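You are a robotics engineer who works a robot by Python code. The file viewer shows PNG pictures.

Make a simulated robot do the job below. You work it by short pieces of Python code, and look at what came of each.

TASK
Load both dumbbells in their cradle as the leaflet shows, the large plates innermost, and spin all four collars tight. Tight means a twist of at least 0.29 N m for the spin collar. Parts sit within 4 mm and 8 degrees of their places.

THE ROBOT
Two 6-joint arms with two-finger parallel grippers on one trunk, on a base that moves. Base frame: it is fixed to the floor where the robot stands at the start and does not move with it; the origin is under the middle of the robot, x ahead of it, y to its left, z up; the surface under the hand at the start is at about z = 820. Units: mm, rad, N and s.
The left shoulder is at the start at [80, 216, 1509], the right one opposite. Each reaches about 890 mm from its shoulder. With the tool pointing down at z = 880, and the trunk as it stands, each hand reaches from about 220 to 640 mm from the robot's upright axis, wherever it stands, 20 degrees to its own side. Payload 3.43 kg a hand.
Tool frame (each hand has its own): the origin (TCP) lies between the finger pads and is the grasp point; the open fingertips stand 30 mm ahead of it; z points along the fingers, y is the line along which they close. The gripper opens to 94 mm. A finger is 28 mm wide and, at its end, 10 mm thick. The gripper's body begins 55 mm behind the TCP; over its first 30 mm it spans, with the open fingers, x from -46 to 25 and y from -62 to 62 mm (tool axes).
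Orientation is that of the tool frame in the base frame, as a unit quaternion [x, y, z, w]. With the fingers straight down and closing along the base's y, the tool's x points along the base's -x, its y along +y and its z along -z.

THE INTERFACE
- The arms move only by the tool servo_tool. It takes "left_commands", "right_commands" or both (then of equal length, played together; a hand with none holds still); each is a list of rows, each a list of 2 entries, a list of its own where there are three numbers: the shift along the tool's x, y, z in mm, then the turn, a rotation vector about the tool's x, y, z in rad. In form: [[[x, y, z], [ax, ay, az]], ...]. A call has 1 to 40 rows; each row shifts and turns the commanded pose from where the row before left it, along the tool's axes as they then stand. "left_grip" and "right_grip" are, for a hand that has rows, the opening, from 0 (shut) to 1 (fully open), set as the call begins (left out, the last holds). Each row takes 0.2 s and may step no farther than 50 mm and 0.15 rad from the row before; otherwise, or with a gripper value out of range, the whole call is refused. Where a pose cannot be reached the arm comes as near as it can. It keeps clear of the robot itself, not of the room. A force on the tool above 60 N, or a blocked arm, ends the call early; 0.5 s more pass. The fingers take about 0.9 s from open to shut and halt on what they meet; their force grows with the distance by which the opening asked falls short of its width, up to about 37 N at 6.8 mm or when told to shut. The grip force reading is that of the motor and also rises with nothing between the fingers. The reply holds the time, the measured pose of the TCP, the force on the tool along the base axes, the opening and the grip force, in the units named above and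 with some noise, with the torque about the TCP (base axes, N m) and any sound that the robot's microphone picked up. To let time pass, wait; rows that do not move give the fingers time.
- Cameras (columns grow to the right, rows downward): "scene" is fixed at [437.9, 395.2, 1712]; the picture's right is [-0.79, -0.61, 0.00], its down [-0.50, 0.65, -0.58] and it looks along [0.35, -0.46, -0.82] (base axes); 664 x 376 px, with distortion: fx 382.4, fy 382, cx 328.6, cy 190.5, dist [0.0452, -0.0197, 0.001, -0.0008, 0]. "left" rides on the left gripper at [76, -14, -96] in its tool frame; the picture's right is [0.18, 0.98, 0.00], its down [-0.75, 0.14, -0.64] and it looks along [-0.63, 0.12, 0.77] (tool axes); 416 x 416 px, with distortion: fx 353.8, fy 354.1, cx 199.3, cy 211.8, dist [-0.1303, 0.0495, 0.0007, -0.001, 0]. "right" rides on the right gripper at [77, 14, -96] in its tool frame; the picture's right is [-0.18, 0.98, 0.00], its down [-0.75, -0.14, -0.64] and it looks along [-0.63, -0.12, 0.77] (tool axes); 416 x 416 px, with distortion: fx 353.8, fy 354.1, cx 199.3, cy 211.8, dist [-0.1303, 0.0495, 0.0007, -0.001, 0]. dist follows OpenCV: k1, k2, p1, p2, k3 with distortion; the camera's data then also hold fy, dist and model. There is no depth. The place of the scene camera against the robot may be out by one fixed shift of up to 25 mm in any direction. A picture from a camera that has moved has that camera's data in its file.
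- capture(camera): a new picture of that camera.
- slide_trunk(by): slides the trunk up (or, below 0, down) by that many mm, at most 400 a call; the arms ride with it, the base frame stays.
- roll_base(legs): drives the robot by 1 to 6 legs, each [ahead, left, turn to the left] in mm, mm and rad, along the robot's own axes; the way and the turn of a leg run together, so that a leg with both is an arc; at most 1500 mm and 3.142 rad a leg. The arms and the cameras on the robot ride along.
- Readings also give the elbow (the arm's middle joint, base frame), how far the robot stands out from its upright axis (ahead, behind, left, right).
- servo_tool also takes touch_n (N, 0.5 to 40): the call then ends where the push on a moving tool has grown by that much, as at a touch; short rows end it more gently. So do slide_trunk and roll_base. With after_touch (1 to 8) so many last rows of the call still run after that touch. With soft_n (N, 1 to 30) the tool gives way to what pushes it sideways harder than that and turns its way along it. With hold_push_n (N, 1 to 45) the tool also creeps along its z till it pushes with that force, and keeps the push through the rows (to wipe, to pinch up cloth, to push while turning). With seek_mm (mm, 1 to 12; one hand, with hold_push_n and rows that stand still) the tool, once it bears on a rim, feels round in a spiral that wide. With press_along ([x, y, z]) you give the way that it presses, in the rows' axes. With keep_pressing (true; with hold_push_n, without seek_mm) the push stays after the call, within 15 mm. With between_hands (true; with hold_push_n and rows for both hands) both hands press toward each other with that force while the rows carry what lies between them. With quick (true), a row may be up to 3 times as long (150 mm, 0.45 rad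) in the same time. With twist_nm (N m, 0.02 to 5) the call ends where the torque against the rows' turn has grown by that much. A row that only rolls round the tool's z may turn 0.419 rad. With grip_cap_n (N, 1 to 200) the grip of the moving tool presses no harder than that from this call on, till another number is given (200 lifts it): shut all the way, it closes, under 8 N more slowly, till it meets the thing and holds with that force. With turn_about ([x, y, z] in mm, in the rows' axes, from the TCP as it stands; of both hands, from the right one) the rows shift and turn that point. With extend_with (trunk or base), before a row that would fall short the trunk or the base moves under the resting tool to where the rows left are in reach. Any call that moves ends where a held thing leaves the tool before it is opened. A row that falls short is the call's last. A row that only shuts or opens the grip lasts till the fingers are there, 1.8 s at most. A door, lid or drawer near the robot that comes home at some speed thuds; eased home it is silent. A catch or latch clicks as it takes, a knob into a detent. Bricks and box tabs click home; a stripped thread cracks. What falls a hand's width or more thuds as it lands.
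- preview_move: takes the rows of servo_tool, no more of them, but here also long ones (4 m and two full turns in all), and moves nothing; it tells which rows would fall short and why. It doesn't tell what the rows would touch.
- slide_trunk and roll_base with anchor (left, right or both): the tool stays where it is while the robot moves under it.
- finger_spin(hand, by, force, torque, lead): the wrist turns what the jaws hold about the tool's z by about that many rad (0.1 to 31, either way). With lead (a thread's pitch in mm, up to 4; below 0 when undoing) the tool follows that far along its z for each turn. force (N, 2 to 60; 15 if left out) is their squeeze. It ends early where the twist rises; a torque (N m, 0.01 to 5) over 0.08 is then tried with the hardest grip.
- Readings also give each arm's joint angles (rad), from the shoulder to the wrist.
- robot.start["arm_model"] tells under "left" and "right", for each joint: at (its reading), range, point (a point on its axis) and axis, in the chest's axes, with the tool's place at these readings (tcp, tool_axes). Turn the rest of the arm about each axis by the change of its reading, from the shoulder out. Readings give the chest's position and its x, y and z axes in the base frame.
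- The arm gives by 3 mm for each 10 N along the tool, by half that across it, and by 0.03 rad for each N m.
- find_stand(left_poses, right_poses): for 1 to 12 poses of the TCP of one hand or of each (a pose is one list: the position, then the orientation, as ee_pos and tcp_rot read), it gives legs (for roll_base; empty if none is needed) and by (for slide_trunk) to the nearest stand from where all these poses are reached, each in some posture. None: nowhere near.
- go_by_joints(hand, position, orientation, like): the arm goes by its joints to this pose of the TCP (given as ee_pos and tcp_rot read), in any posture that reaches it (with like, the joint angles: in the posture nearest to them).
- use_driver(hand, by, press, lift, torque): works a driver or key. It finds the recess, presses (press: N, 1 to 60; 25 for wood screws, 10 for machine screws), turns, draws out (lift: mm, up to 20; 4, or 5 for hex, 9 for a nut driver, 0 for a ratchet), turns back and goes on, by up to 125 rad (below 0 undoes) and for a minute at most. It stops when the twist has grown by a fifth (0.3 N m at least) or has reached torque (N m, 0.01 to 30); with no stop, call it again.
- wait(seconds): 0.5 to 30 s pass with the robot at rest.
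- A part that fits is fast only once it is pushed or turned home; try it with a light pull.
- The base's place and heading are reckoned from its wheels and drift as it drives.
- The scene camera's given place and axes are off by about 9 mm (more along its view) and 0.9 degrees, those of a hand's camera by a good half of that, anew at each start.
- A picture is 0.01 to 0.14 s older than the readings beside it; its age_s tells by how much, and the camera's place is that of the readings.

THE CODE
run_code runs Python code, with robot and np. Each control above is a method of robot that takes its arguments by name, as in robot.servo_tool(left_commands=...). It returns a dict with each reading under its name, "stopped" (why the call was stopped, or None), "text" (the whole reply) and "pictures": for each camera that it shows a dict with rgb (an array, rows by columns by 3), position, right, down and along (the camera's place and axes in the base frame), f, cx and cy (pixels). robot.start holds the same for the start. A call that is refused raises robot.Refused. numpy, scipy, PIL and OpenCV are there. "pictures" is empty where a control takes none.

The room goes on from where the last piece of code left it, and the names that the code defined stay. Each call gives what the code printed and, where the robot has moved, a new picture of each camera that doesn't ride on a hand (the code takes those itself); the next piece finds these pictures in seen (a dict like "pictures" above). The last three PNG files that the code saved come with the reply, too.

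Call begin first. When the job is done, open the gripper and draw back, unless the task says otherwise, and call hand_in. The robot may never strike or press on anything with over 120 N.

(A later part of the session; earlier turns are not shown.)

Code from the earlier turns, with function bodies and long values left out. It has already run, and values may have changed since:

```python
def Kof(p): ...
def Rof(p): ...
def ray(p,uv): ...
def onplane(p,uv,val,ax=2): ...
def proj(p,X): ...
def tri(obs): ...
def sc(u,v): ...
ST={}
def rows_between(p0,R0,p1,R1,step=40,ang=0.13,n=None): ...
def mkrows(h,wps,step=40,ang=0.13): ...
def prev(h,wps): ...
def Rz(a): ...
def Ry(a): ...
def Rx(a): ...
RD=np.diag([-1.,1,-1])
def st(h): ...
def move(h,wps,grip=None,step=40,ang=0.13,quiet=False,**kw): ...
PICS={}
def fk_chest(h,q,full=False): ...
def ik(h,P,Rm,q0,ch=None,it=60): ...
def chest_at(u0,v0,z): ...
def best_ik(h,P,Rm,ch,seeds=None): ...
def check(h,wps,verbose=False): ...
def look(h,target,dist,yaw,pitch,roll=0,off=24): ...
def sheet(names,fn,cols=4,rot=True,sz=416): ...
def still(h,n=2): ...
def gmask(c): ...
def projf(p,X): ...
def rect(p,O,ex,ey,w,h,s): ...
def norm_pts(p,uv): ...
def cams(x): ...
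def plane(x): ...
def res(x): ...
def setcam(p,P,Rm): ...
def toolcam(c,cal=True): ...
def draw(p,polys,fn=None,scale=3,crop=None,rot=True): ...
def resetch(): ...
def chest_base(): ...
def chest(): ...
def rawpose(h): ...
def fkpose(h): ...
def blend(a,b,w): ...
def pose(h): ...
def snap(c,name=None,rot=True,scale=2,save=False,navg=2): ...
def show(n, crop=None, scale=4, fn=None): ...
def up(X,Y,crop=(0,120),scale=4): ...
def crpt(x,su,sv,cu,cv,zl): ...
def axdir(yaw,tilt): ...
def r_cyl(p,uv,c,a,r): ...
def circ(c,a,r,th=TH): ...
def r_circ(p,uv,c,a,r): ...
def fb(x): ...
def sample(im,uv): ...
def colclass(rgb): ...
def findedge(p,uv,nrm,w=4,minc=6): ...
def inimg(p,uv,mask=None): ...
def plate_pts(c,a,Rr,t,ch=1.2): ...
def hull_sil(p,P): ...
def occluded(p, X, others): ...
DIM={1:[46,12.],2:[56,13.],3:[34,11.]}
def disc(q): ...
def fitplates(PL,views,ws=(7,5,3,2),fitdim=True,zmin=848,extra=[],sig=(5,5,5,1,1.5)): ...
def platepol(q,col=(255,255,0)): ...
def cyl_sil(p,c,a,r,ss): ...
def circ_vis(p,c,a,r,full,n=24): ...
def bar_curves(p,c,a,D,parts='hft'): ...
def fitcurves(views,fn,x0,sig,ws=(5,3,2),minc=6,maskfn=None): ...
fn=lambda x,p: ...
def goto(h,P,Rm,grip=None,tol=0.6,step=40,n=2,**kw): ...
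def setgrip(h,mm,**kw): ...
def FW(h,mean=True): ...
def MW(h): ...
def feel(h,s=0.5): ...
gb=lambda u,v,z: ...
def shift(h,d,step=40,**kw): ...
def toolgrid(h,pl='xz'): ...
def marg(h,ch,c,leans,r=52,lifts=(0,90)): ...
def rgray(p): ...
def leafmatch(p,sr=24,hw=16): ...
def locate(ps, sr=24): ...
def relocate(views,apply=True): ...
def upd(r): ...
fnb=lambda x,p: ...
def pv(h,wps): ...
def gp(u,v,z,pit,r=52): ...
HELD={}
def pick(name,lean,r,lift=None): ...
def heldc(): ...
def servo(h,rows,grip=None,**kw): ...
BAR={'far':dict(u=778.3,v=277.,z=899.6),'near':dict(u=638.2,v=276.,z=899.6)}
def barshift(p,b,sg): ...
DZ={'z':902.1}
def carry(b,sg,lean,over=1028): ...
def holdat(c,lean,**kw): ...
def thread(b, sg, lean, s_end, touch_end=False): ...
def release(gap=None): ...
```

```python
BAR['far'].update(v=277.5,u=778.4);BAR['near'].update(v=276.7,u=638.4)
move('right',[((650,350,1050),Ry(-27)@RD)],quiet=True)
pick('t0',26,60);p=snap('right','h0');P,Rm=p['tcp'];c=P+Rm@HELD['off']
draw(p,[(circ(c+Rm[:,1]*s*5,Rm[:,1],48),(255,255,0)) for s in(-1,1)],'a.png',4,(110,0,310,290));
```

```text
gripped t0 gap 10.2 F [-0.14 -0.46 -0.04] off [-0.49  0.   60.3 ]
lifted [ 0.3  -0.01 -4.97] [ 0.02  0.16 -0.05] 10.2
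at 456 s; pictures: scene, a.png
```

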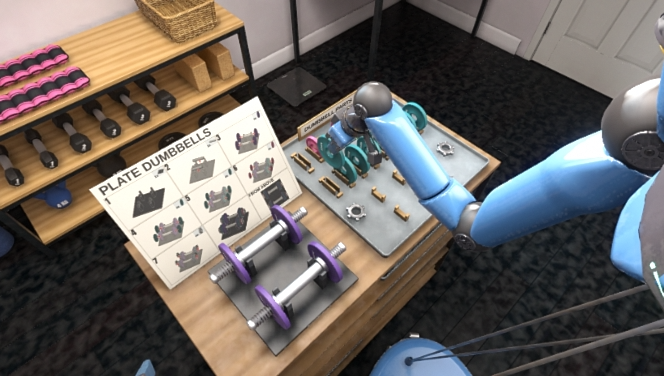

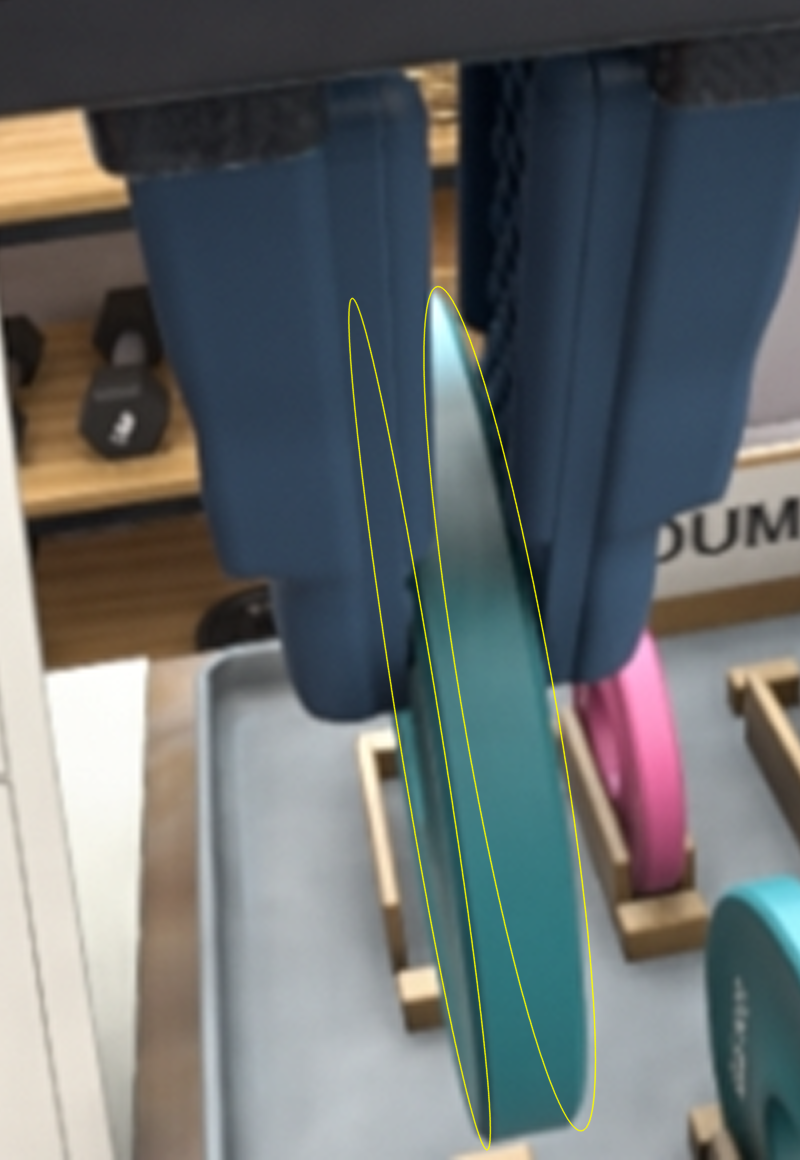

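```python
carry('far',-1,22);thread('far',-1,22,108.5)
def release2():
    shift('right',[0,0,-1.8]);setgrip('right',HELD['t']+5.5)
    P,Rm=pose('right');r=shift('right',-40*Rm[:,2],step=8,touch_n=4);shift('right',[0,0,12]);F,M=feel('right');print('released',F)
release2();snap('right','h0',save=True)
def pushpose(b,sg,s,r,lean,al=8):
    B=BAR[b];Rm=Ry(-lean)@Rx(-sg*al)@RD;rad=Ry(-lean)@np.array([0,0,1.])
    return np.array([B['u'],B['v']+sg*s,900.])+rad*r-Rm@np.array([0,sg*47,30.]),Rm
def pads(b,sg):
    P,Rm=pose('right');return ((P+Rm@np.array([0,sg*ST['right_finger_gap']/2,30.]))[1]-BAR[b]['v'])*sg
move('right',[pushpose('far',-1,120,70,22)],grip=1,quiet=True);still('right',2);snap('right','h1',save=True)
```

```text
[[145.82 778.8  902.82  -0.25   0.23  -0.48]
 [141.41 778.51 901.81  -0.26   0.36  -0.05]
 [139.23 777.39 901.09  -2.06  -3.75   0.63]
 [134.03 776.99 901.44  -1.76   0.14  -2.48]
 [130.21 777.48 901.44  -0.37  -0.07  -0.55]
 [126.23 777.56 901.81   0.06  -0.19  -0.1 ]
 [117.27 777.69 901.26   0.01   0.36  -0.02]
 [107.9  777.82 901.43  -0.85   0.05  -0.01]]
released [-0.09  0.08  0.19]
at 479 s; pictures: scene, h0.png, h1.png
```

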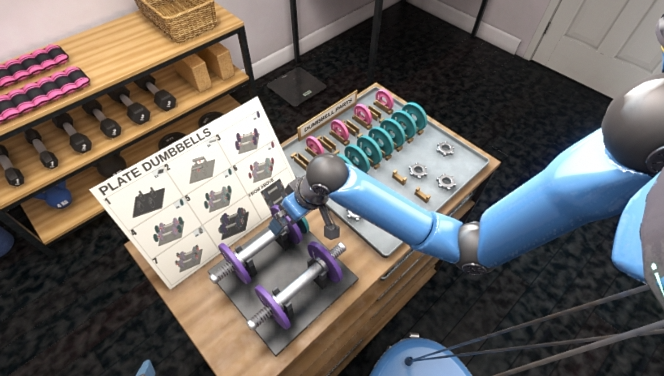

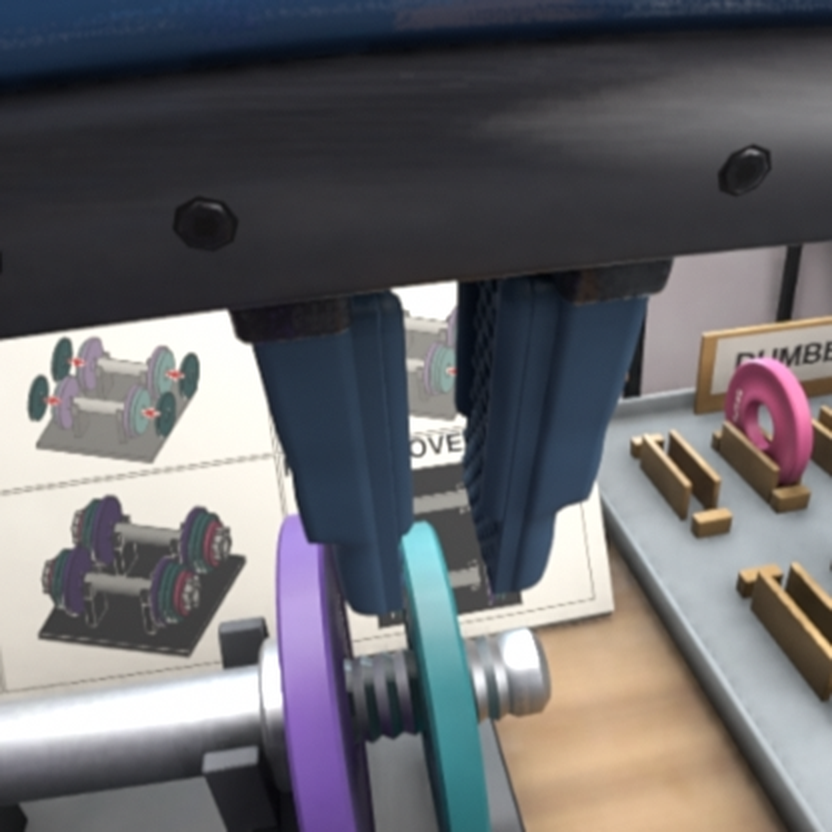

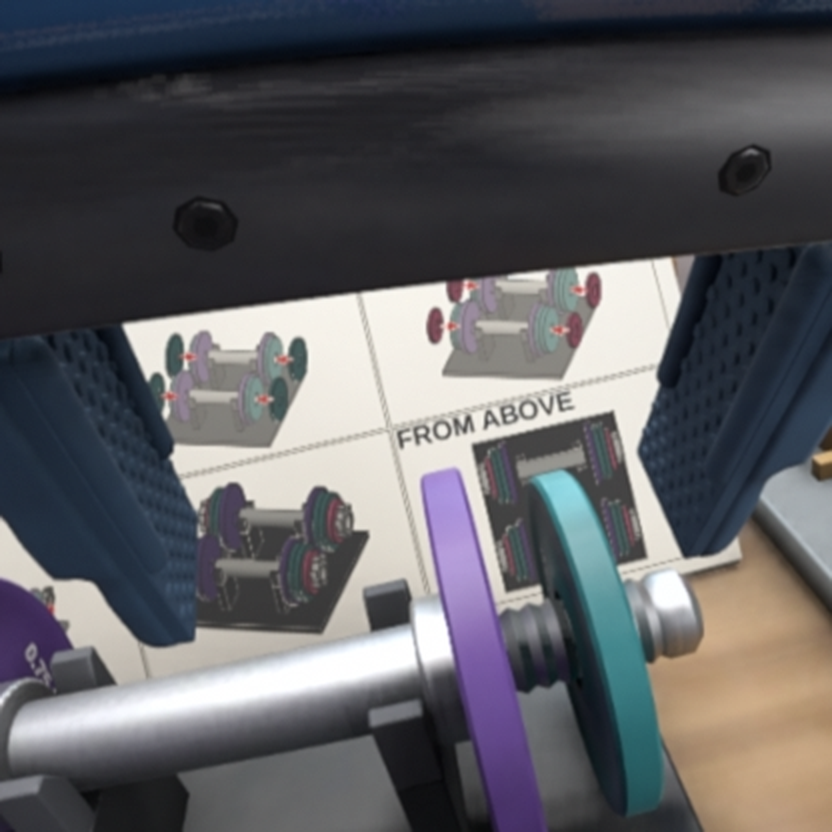

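```python
def push(b,sg,lean,s0,s_home,fmax=5.5):
    r=goto('right',*pushpose(b,sg,s0,17.5,lean),step=10,touch_n=4,n=1);assert not r['stopped']
    F0,_=feel('right');log=[]
    d=pads(b,sg)-s_home-3
    r=shift('right',[0,-sg*d,0],step=2,touch_n=fmax);F,M=feel('right');log.append(np.r_[pads(b,sg),F-F0])
    for i in range(7):
        if (F-F0)[1]*sg>fmax-1.2 or r['stopped']: break
        r=shift('right',[0,-sg*1.5,0],step=1);F,M=feel('right');log.append(np.r_[pads(b,sg),F-F0])
    print(np.array(log))
    shift('right',[0,sg*5,0]);move('right',[pushpose(b,sg,s_home+8,85,lean+3)],step=20,quiet=True)
push('far',-1,22,120,92);snap('right','h1',save=True)
```

```text
[[95.71  0.22 -1.44  0.67]
 [94.96  0.05 -1.81  0.71]
 [93.    0.38 -1.43  1.03]
 [92.48  0.37 -3.29  0.71]
 [91.63  0.17 -5.58  0.66]]
at 493 s; pictures: scene, h1.png
```

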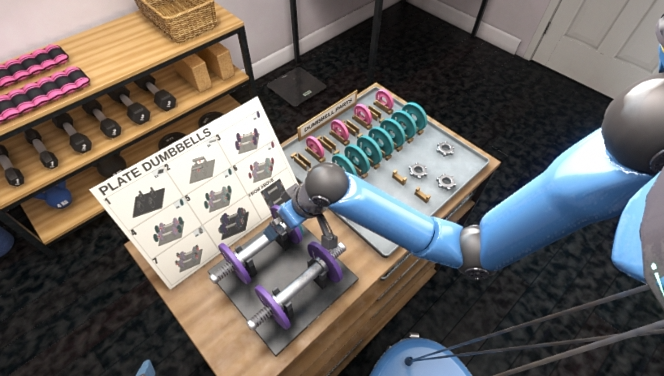

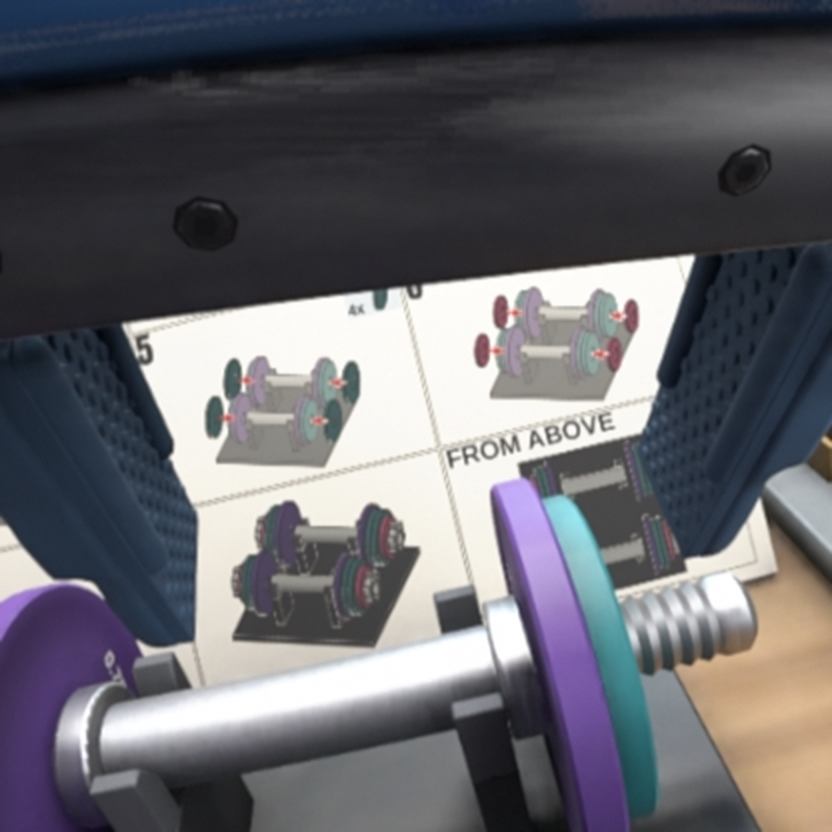

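```python
DZ['z']=901.6;BAR['far']['u']=778.0
LEAN={('far',-1):22,('far',1):22,('near',-1):27,('near',1):20}
def load(name,b,sg,s_prev,r,picklean,clear=21.5):
    lean=LEAN[b,sg];p,_=pose('right')
    if p[1]>40: move('right',[((max(p[0],650),min(p[1],350),1048),Ry(-28)@RD)],quiet=True)
    pick(name,picklean,r);t=DIM[HELD['k']][1]
    assert abs(HELD['t']-t)<1.5,HELD
    carry(b,sg,lean);thread(b,sg,lean,s_prev+clear+t/2);release2()
    s0=s_prev+clear+t+6
    w=[pushpose(b,sg,s0,72,lean)];assert check('right',w+[pushpose(b,sg,s0,17,lean)])>0.02
    move('right',w,grip=1,quiet=True);still('right',3);snap('right','pre_'+name)
    push(b,sg,lean,s0,s_prev+t);snap('right','post_'+name);sheet(['pre_'+name,'post_'+name],'a.png',2,sz=700)
load('t1','far',1,82,60,26)
```

```text
gripped t1 gap 10.1 F [ 0.21 -0.36  0.08] off [ 0.23  0.   60.08]
lifted [ 0.32 -0.09 -5.49] [-0.02  0.13  0.01] 10.1
[[144.47 778.83 902.81  -0.12   0.37  -0.12]
 [141.29 778.01 902.28  -0.17  -0.26   0.06]
 [136.51 778.9  902.12  -0.18   0.01  -0.39]
 [131.73 778.42 902.31   0.    -0.02   0.01]
 [128.38 777.97 901.83  -0.36   0.24  -0.09]
 [120.32 778.82 902.08  -0.57   0.14  -0.23]
 [110.82 778.57 901.57  -0.1    0.52  -0.17]
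 [108.89 778.53 902.46  -0.25  -0.08  -0.41]]
released [ 0.16  0.15 -0.05]
[[95.34 -0.23  2.08  0.66]
 [93.55  0.26  2.5   0.73]
 [93.82 -0.29  2.73  0.69]
 [92.63  0.7   3.94  0.25]
 [92.65  1.37  7.02 -0.6 ]]
at 544 s; pictures: scene, a.png
```

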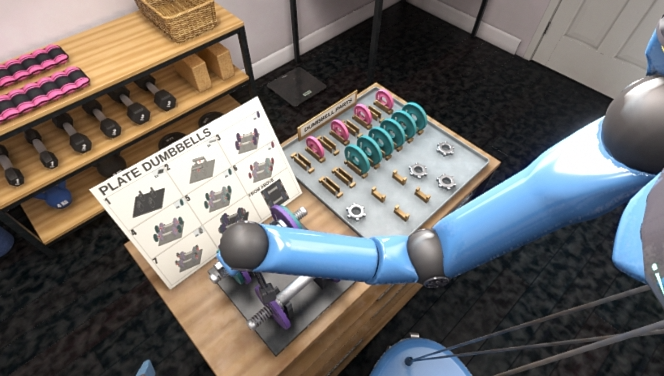

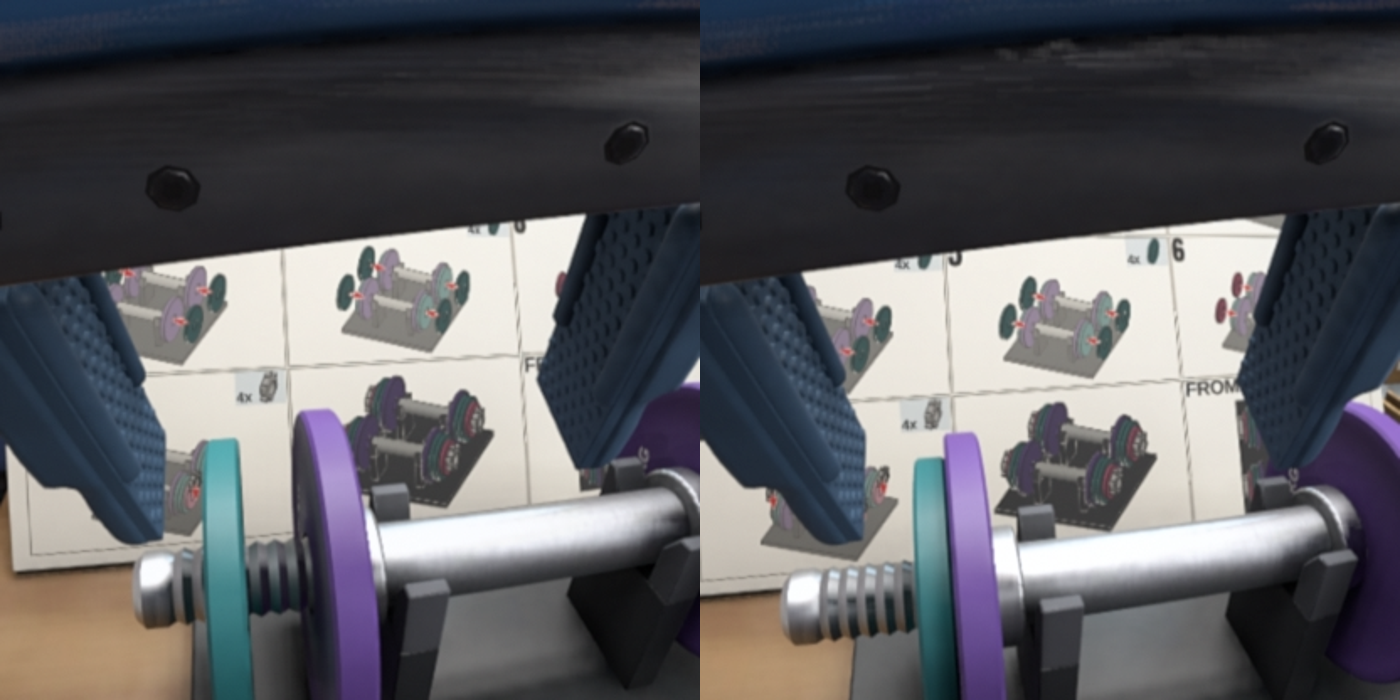

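```python
def measure(b,sg,views,kinds):
    B=BAR[b];s=70.5;qs=[]
    for k in kinds:
        t=DIM[k][1];qs.append(dict(k=k,c=np.array([B['u'],B['v']+sg*(s+t/2+0.1*len(qs)),899.3]),yaw=0,tilt=0));s+=t
    info=fitplates(qs,views,ws=(4,3,2),fitdim=False,zmin=0,sig=(0.7,5,0.7,5,5))
    print(b,sg,info,[(q['k'],round((q['c'][1]-B['v'])*sg,1),round(q['yaw'],1),round(q['tilt'],1)) for q in qs]);return qs
qs=measure('far',1,[PICS['post_t1']],[2,1]);measure('far',-1,[PICS['h1']],[2,1])
draw(PICS['post_t1'],[],'a.png',8,(220,0,360,180));
```

```text
far 1 ([30, 28], np.float64(0.11330347721264268)) [(2, np.float64(77.0), np.float64(-0.0), np.float64(-0.0)), (1, np.float64(87.6), np.float64(-0.7), np.float64(-0.9))]
far -1 ([46, 34], np.float64(0.13686372635938612)) [(2, np.float64(76.2), np.float64(-0.0), np.float64(0.1)), (1, np.float64(87.4), np.float64(-0.3), np.float64(0.2))]
at 544 s; pictures: a.png
```

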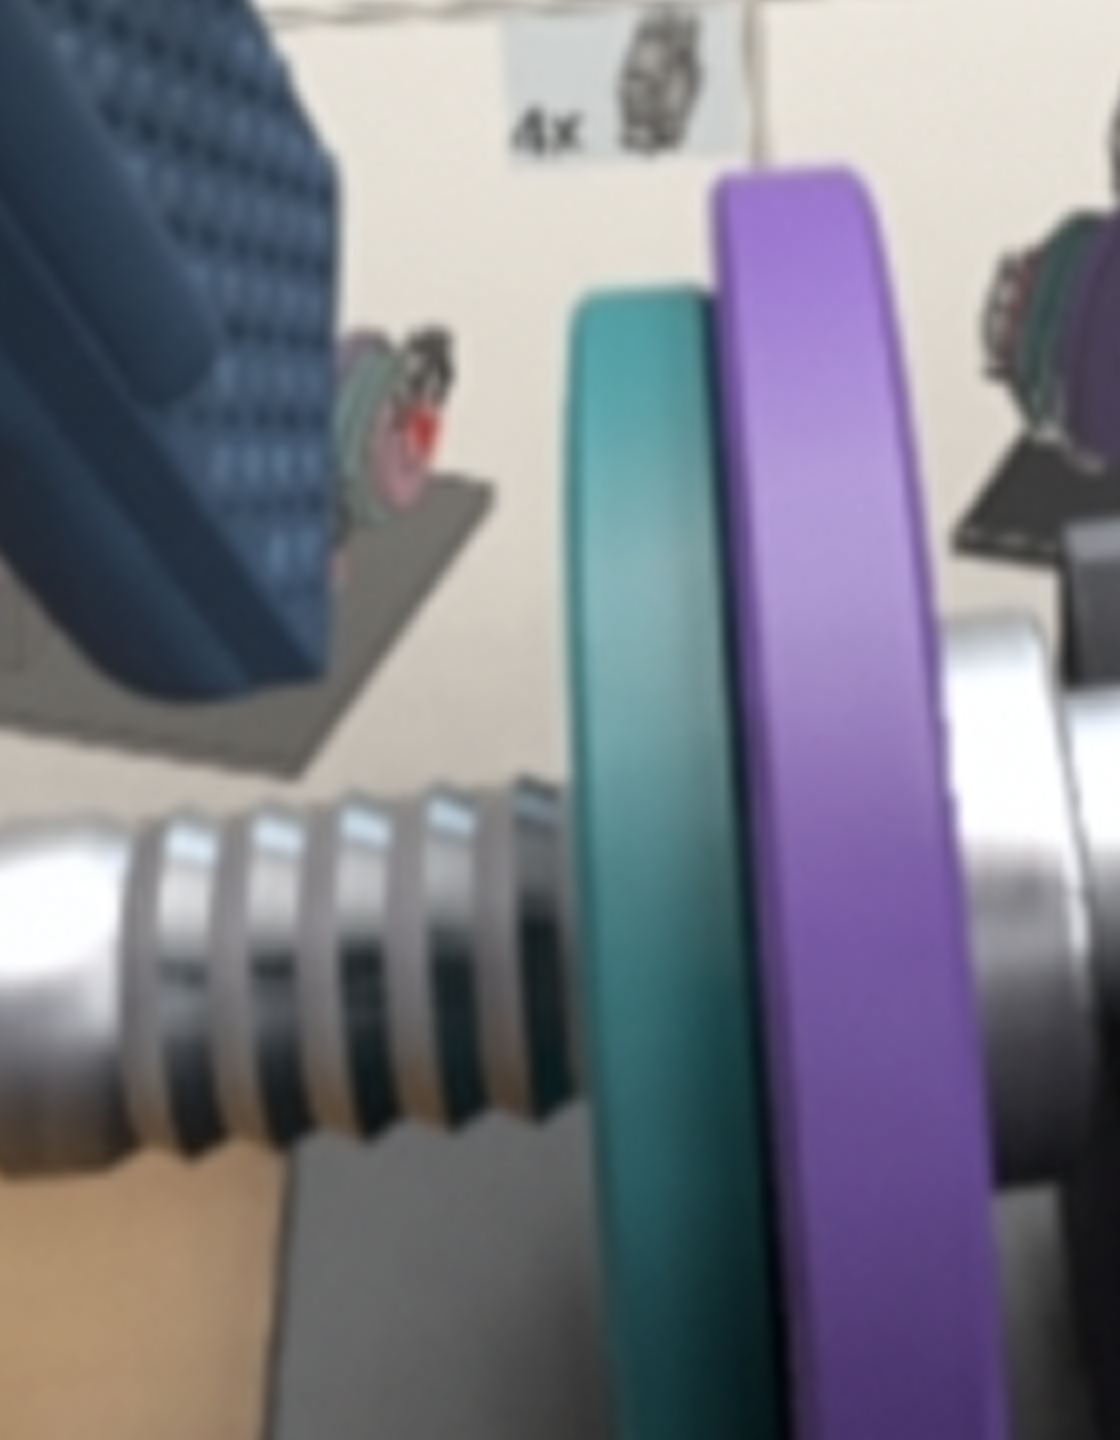

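```python
DZ['z']=901.9
load('t2','near',-1,82,60,26);measure('near',-1,[PICS['post_t2']],[2,1])
load('t3','near',1,82,60,26);measure('near',1,[PICS['post_t3']],[2,1])
sheet(['pre_t2','post_t2','pre_t3','post_t3'],'a.png',2,sz=600)
```

```text
right at [ 794.77  -97.94 1016.81] err [-1.83 -0.24  2.88] deg [-0.39  0.06 -0.35] F [-0.4, 0.4, 0.5] gap 26.2
gripped t2 gap 10.5 F [-0.05  0.07  0.06] off [ 0.28  0.   60.33]
lifted [ 0.13  0.03 -4.96] [-0.02  0.13  0.  ] 10.5
[[143.34 637.86 901.43  -0.15   0.17  -0.19]
 [139.06 638.73 902.05   0.1    0.11   0.13]
 [135.44 637.6  901.96   0.55   0.6   -0.15]
 [131.1  637.89 901.72  -0.12  -0.15   0.1 ]
 [126.68 638.25 902.33   0.32  -0.26  -0.09]
 [118.97 638.07 902.18   0.28  -0.28  -0.04]
 [109.3  638.1  902.76  -0.03   0.21  -0.96]]
released [-0.01  0.19 -0.41]
[[97.28 -1.14 -1.48 -0.16]
 [95.25 -0.29 -1.76  0.32]
 [94.54  0.18 -1.88  0.21]
 [93.36 -0.12 -1.86  0.36]
 [92.74 -0.22 -3.43  0.52]
 [91.95  0.13 -6.08 -0.72]]
near -1 ([33, 32], np.float64(0.19742274546171582)) [(2, np.float64(75.5), np.float64(0.9), np.float64(-0.5)), (1, np.float64(86.6), np.float64(0.8), np.float64(0.2))]
gripped t3 gap 10.4 F [ 0.07 -0.22 -0.03] off [ 0.96  0.   59.5 ]
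lifted [-0.05  0.1  -4.74] [-0.04  0.14  0.  ] 10.4
[[144.91 638.01 902.03  -0.17  -0.01  -0.07]
 [140.77 638.73 900.98  -0.22   0.59  -0.27]
 [137.01 637.38 902.03  -0.83   0.55   1.24]
 [133.11 637.93 902.51  -0.24  -0.15   0.1 ]
 [128.83 637.48 902.49  -0.21   0.    -0.08]
 [119.26 638.23 902.37  -0.7    0.44   0.54]
 [110.5  637.71 902.66  -0.04  -0.03   0.  ]
 [108.75 638.01 902.11  -0.65   0.32   0.26]]
released [ 0.23  0.04 -0.15]
[[95.96 -0.03  1.09  1.32]
 [95.42  0.1   1.61  0.96]
 [92.76  0.23  1.81  1.  ]
 [93.1   0.01  2.95  1.19]
 [92.27  0.12  5.33  0.2 ]]
near 1 ([48, 38], np.float64(0.26527637853476477)) [(2, np.float64(76.5), np.float64(-0.2), np.float64(-0.2)), (1, np.float64(89.0), np.float64(1.1), np.float64(0.8))]
at 649 s; pictures: scene, a.png
```

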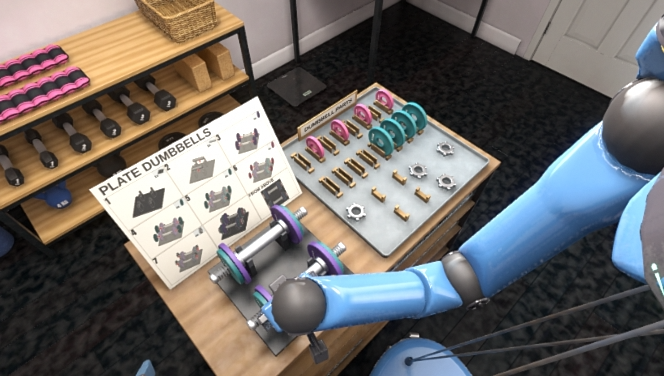

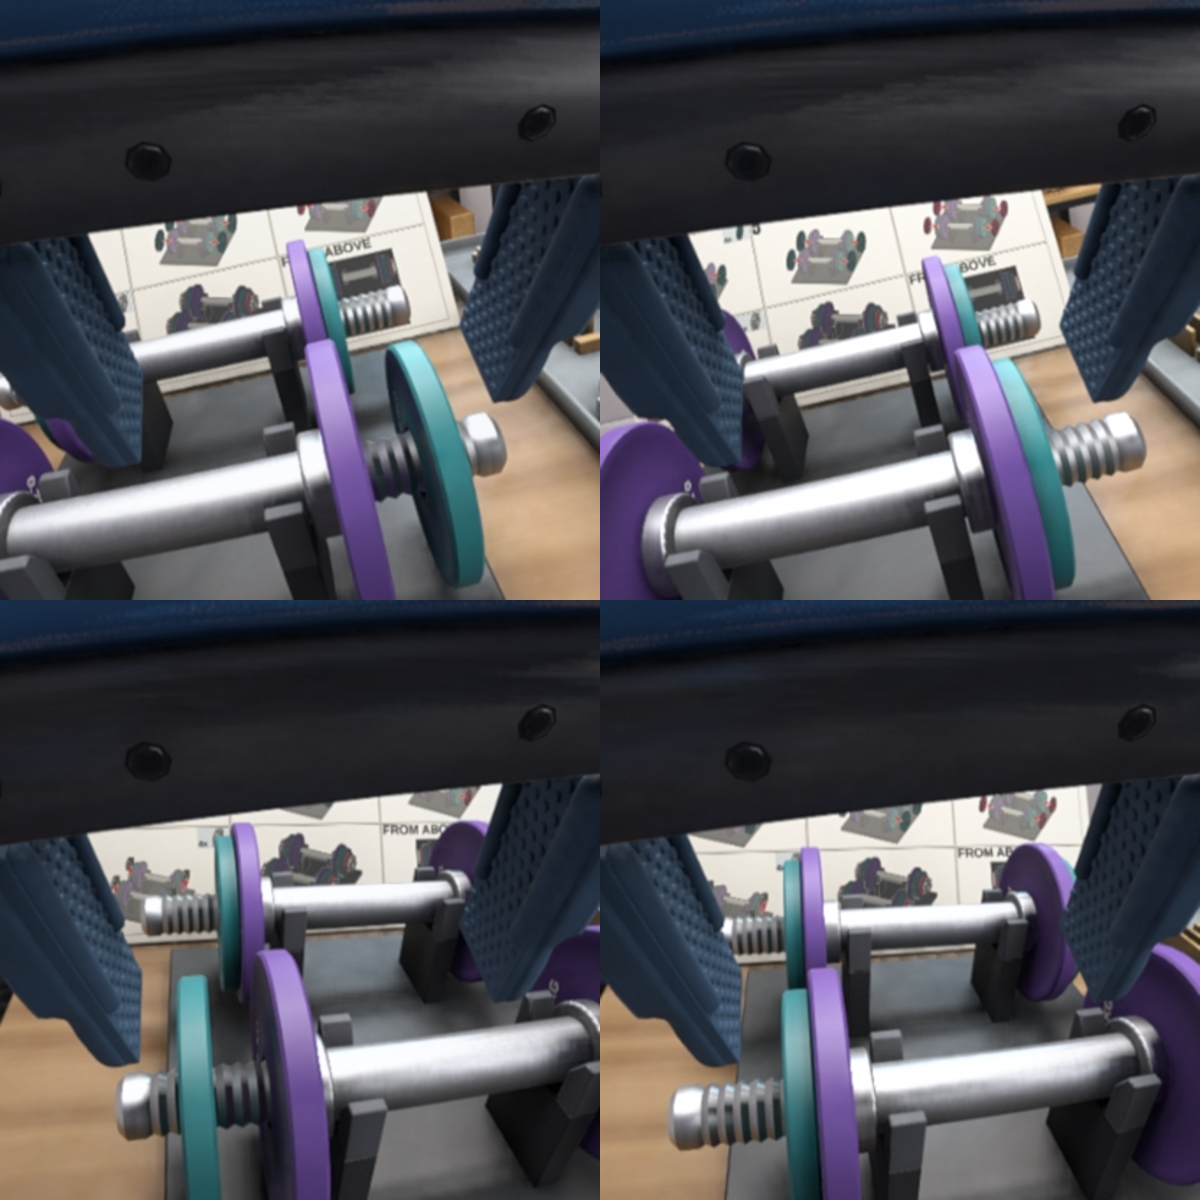

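```python
BAR['near']['u']=638.0
load('t4','far',-1,92.5,60,26,clear=18);measure('far',-1,[PICS['post_t4']],[2,1,1])
load('t5','far',1,92.5,60,26,clear=18);measure('far',1,[PICS['post_t5']],[2,1,1])
sheet(['pre_t4','post_t4','pre_t5','post_t5'],'a.png',2,sz=600)
```

```text
gripped t4 gap 10.3 F [-0.46 -0.51  0.35] off [-0.21  0.   60.04]
lifted [-0.22 -0.26 -4.84] [-0.02  0.12 -0.01] 10.3
[[143.41 777.07 901.3    0.14   0.24   0.13]
 [139.88 776.58 900.88  -0.17  -0.37   0.45]
 [135.62 776.6  901.6    0.41  -0.25   0.67]
 [131.69 776.38 901.47   0.34  -0.41   0.5 ]
 [126.79 776.22 901.21   0.03  -0.53   0.18]
 [118.58 776.81 901.81  -0.01   0.03   0.15]
 [116.1  776.35 901.38   0.37  -0.03  -0.02]]
released [ 0.39  0.34 -0.07]
[[106.     0.65  -1.88   1.28]
 [105.93   0.26  -2.31   0.87]
 [104.19   0.56  -1.62   0.69]
 [102.99   0.27  -2.3    0.6 ]
 [102.84  -1.15  -4.12  -0.39]
 [102.21  -0.41  -7.49   0.02]]
far -1 ([54, 0, 43], np.float64(0.25338479939092495)) [(2, np.float64(76.0), np.float64(-0.1), np.float64(0.3)), (1, np.float64(87.0), np.float64(0.0), np.float64(0.0)), (1, np.float64(95.3), np.float64(1.0), np.float64(2.2))]
right at [ 798.45 -251.22 1014.27] err [1.85 2.48 0.34] deg [-0.18 -0.1  -0.05] F [-0.6, 0.2, 0.2] gap 26.6
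gripped t5 gap 10.3 F [-0.25 -0.35  0.04] off [-0.71  0.   59.79]
lifted [ 0.09  0.02 -4.66] [-0.    0.12 -0.01] 10.3
[[144.94 778.22 902.47  -0.18  -0.09  -0.31]
 [141.13 777.68 902.27  -0.22  -0.11  -0.45]
 [136.44 778.64 902.34   0.23   0.09   0.24]
 [132.53 778.12 902.06  -0.03   0.04   0.3 ]
 [128.78 777.99 901.98   0.38  -0.06  -0.3 ]
 [119.8  778.84 902.07  -0.28   0.32  -0.21]
 [114.58 777.71 901.4    0.41  -0.13  -0.44]]
released [ 0.19 -0.09 -0.39]
[[105.89   0.93   1.92   0.53]
 [103.87  -0.55   1.83   0.62]
 [103.13  -0.32   2.39   1.06]
 [102.54   0.73   4.35   0.05]]
far 1 ([30, 21, 24], np.float64(0.14457840601410377)) [(2, np.float64(76.8), np.float64(-0.1), np.float64(-0.2)), (1, np.float64(87.4), np.float64(-0.8), np.float64(0.6)), (1, np.float64(97.2), np.float64(0.3), np.float64(-1.7))]
at 752 s; pictures: scene, a.png
```

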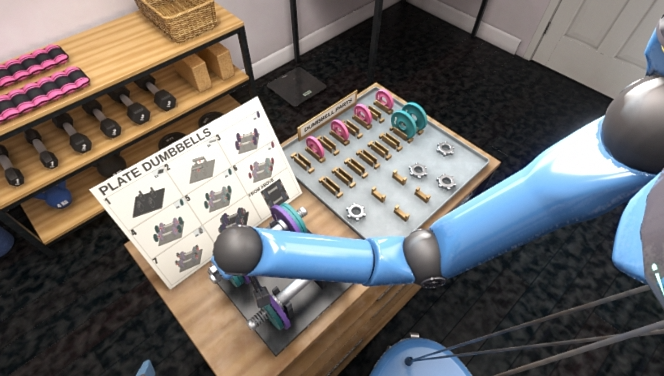

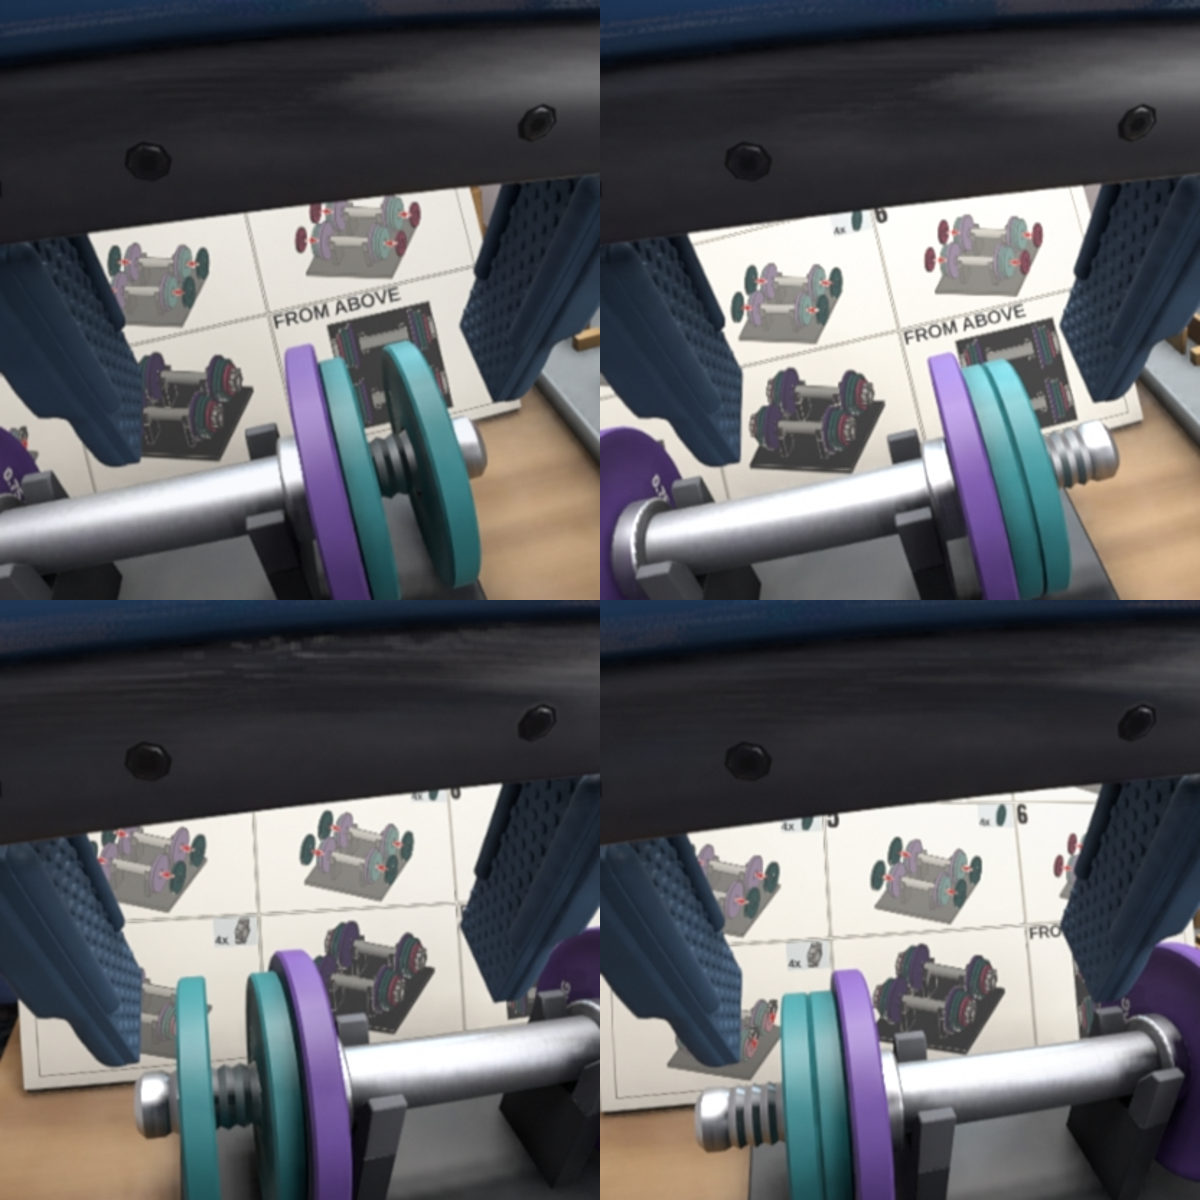

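```python
load('t6','near',-1,92.5,60,28,clear=18);measure('near',-1,[PICS['post_t6']],[2,1,1])
load('t7','near',1,92.5,60,28,clear=18);measure('near',1,[PICS['post_t7']],[2,1,1])
sheet(['pre_t6','post_t6','pre_t7','post_t7'],'a.png',2,sz=600)
```

```text
gripped t6 gap 10.5 F [-0.14 -0.21 -0.01] off [-0.04  0.   60.53]
lifted [ 0.09 -0.13 -4.85] [0.02 0.12 0.02] 10.5
right at [608.4  119.22 968.62] err [-2.12  0.1  -2.21] deg [-0.24  0.13  0.04] F [-0.2, 0.4, -5.6] gap 10.5
[[144.49 637.51 901.64   0.12  -0.07  -0.07]
 [140.57 637.92 901.06  -0.01  -0.01   0.  ]
 [136.64 637.98 901.12   0.19   0.21  -0.24]
 [132.94 637.98 901.63   0.05  -0.23   0.16]
 [128.87 637.81 901.84  -0.38   0.09  -0.69]
 [119.31 638.31 901.92   0.09  -0.06  -0.3 ]
 [115.68 637.99 901.8   -0.07  -0.3   -0.51]]
released [ 0.28  0.26 -0.22]
[[106.    -0.33  -2.13   0.49]
 [105.31  -0.18  -1.77   1.33]
 [103.14  -0.06  -2.51   0.77]
 [103.12  -0.94  -4.71   1.13]]
near -1 ([45, 0, 43], np.float64(0.3645385346941178)) [(2, np.float64(76.1), np.float64(0.1), np.float64(0.1)), (1, np.float64(87.0), np.float64(0.0), np.float64(0.0)), (1, np.float64(95.1), np.float64(1.9), np.float64(1.9))]
gripped t7 gap 10.4 F [-0.24 -1.93  0.21] off [-1.24  0.   60.25]
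lifted [-0.22 -0.1  -4.95] [0.02 0.12 0.  ] 10.4
[[144.16 637.32 902.31   0.12   0.06   0.86]
 [140.51 636.87 901.9    0.17  -0.15   0.67]
 [136.23 637.48 902.51   0.28   0.19   0.3 ]
 [132.97 637.72 902.77  -0.18   0.2    0.62]
 [127.46 637.13 901.91  -0.05   0.22   0.02]
 [119.81 637.54 902.81  -0.17  -0.38   0.38]
 [115.24 637.33 902.2    0.01  -0.37  -0.14]]
released [-0.09 -0.15  0.08]
[[105.78   0.45   1.86   1.55]
 [105.4    0.21   2.1    0.82]
 [103.93   0.08   1.67   0.88]
 [102.98   1.33   4.4   -0.33]]
near 1 ([18, 18, 18], np.float64(0.1460420541313751)) [(2, np.float64(76.0), np.float64(-0.4), np.float64(-0.8)), (1, np.float64(87.6), np.float64(1.0), np.float64(-1.0)), (1, np.float64(99.1), np.float64(0.4), np.float64(0.7))]
at 852 s; pictures: scene, a.png
```

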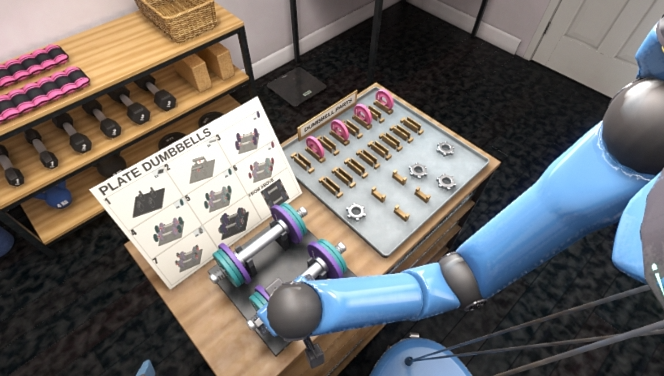

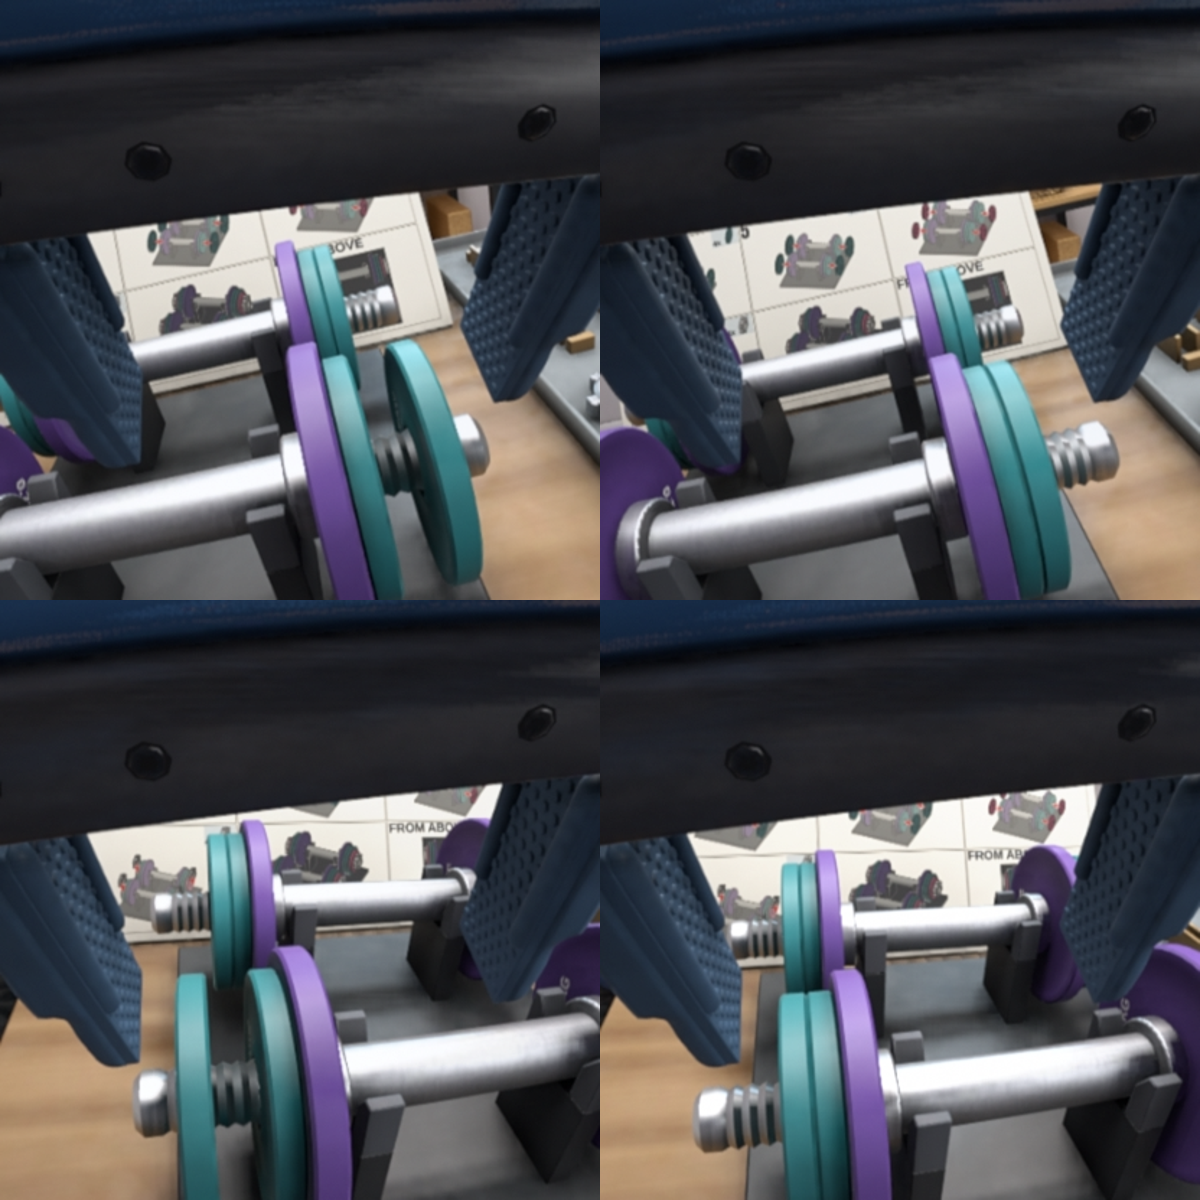

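```python
move('right',[((650,350,1048),Ry(-28)@RD)],quiet=True)
BAR['far']['u']=777.6
pick('k0',30,52);p=snap('right','h0');P,Rm=p['tcp'];c=P+Rm@HELD['off']
draw(p,[(circ(c+Rm[:,1]*s*4.5,Rm[:,1],37.2),(255,255,0)) for s in(-1,1)],'b.png',3,(110,0,310,290))
carry('far',-1,22);thread('far',-1,22,127);snap('right','h1',save=True)
```

```text
gripped k0 gap 9.2 F [-0.45 -0.36  0.06] off [ 0.4   0.   51.59]
lifted [ 0.06 -0.29 -2.67] [0.   0.05 0.03] 9.2
[[144.43 778.05 902.16   0.28   0.01  -0.12]
 [140.   777.89 902.29  -0.24   0.2   -0.25]
 [135.3  777.26 901.49  -0.35   0.25   0.35]
 [132.52 777.95 901.45  -0.86  -0.06   0.27]
 [129.09 777.88 901.5   -0.52   0.06   0.75]
 [126.59 777.81 901.75  -0.47  -0.1    0.51]]
at 881 s; pictures: scene, b.png, h1.png
```

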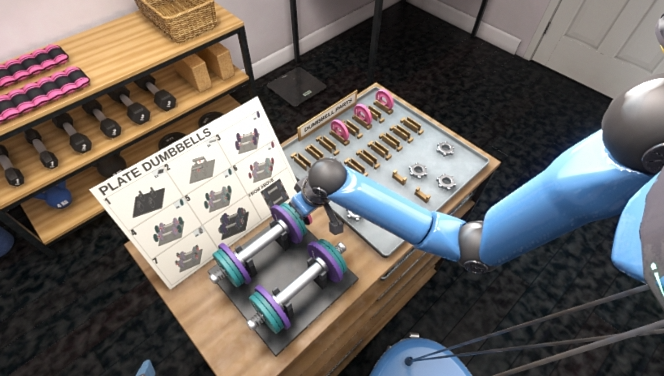

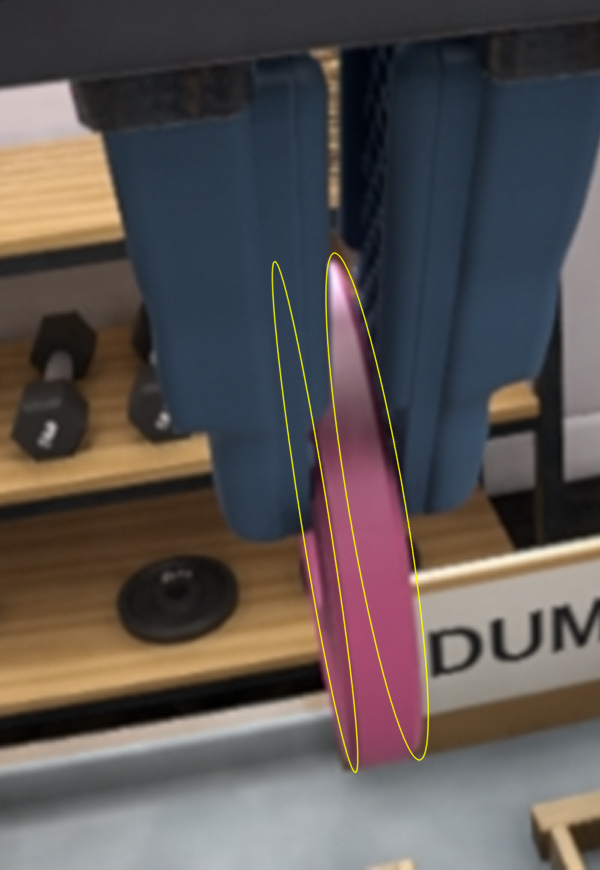

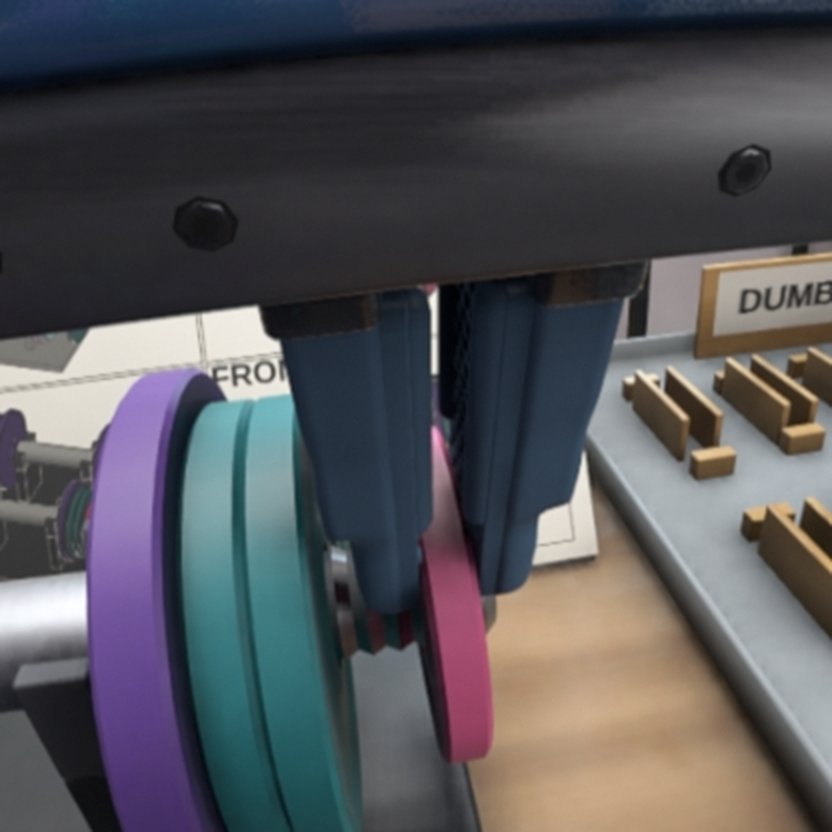

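```python
release2();move('right',[pushpose('far',-1,137,72,22)],grip=1,quiet=True);still('right',3);snap('right','pre_k0')
measure('far',-1,[PICS['pre_k0']],[2,1,1])
q=dict(k=3,c=np.array([777.6,277.5-126.6,899.3]),yaw=0,tilt=0);print(fitplates([q],[PICS['pre_k0']],ws=(5,3,2),fitdim=False,zmin=0,sig=(0.7,5,0.7,8,8)),q)
if abs(q['tilt'])<5 and 277.5-q['c'][1]<128.5:
    push('far',-1,22,137,111.5);snap('right','post_k0');sheet(['pre_k0','post_k0'],'a.png',2,sz=700)
else: show('pre_k0')
```

```text
released [-0.03  0.35 -0.06]
far -1 ([29, 26, 29], np.float64(0.08703991009391956)) [(2, np.float64(76.2), np.float64(-0.2), np.float64(-0.3)), (1, np.float64(87.6), np.float64(0.2), np.float64(0.2)), (1, np.float64(97.6), np.float64(-0.1), np.float64(0.3))]
([50], np.float64(0.10164359320680111)) {'k': 3, 'c': array([778.24, 151.28, 900.06]), 'yaw': np.float64(0.35825863812540615), 'tilt': np.float64(0.41171566289981154)}
[[114.51  -0.01  -0.86   0.26]
 [113.28   0.47  -0.65   0.39]
 [112.68  -0.06  -3.35  -1.16]
 [112.52   0.26  -5.88  -1.08]]
at 899 s; pictures: scene, a.png
```

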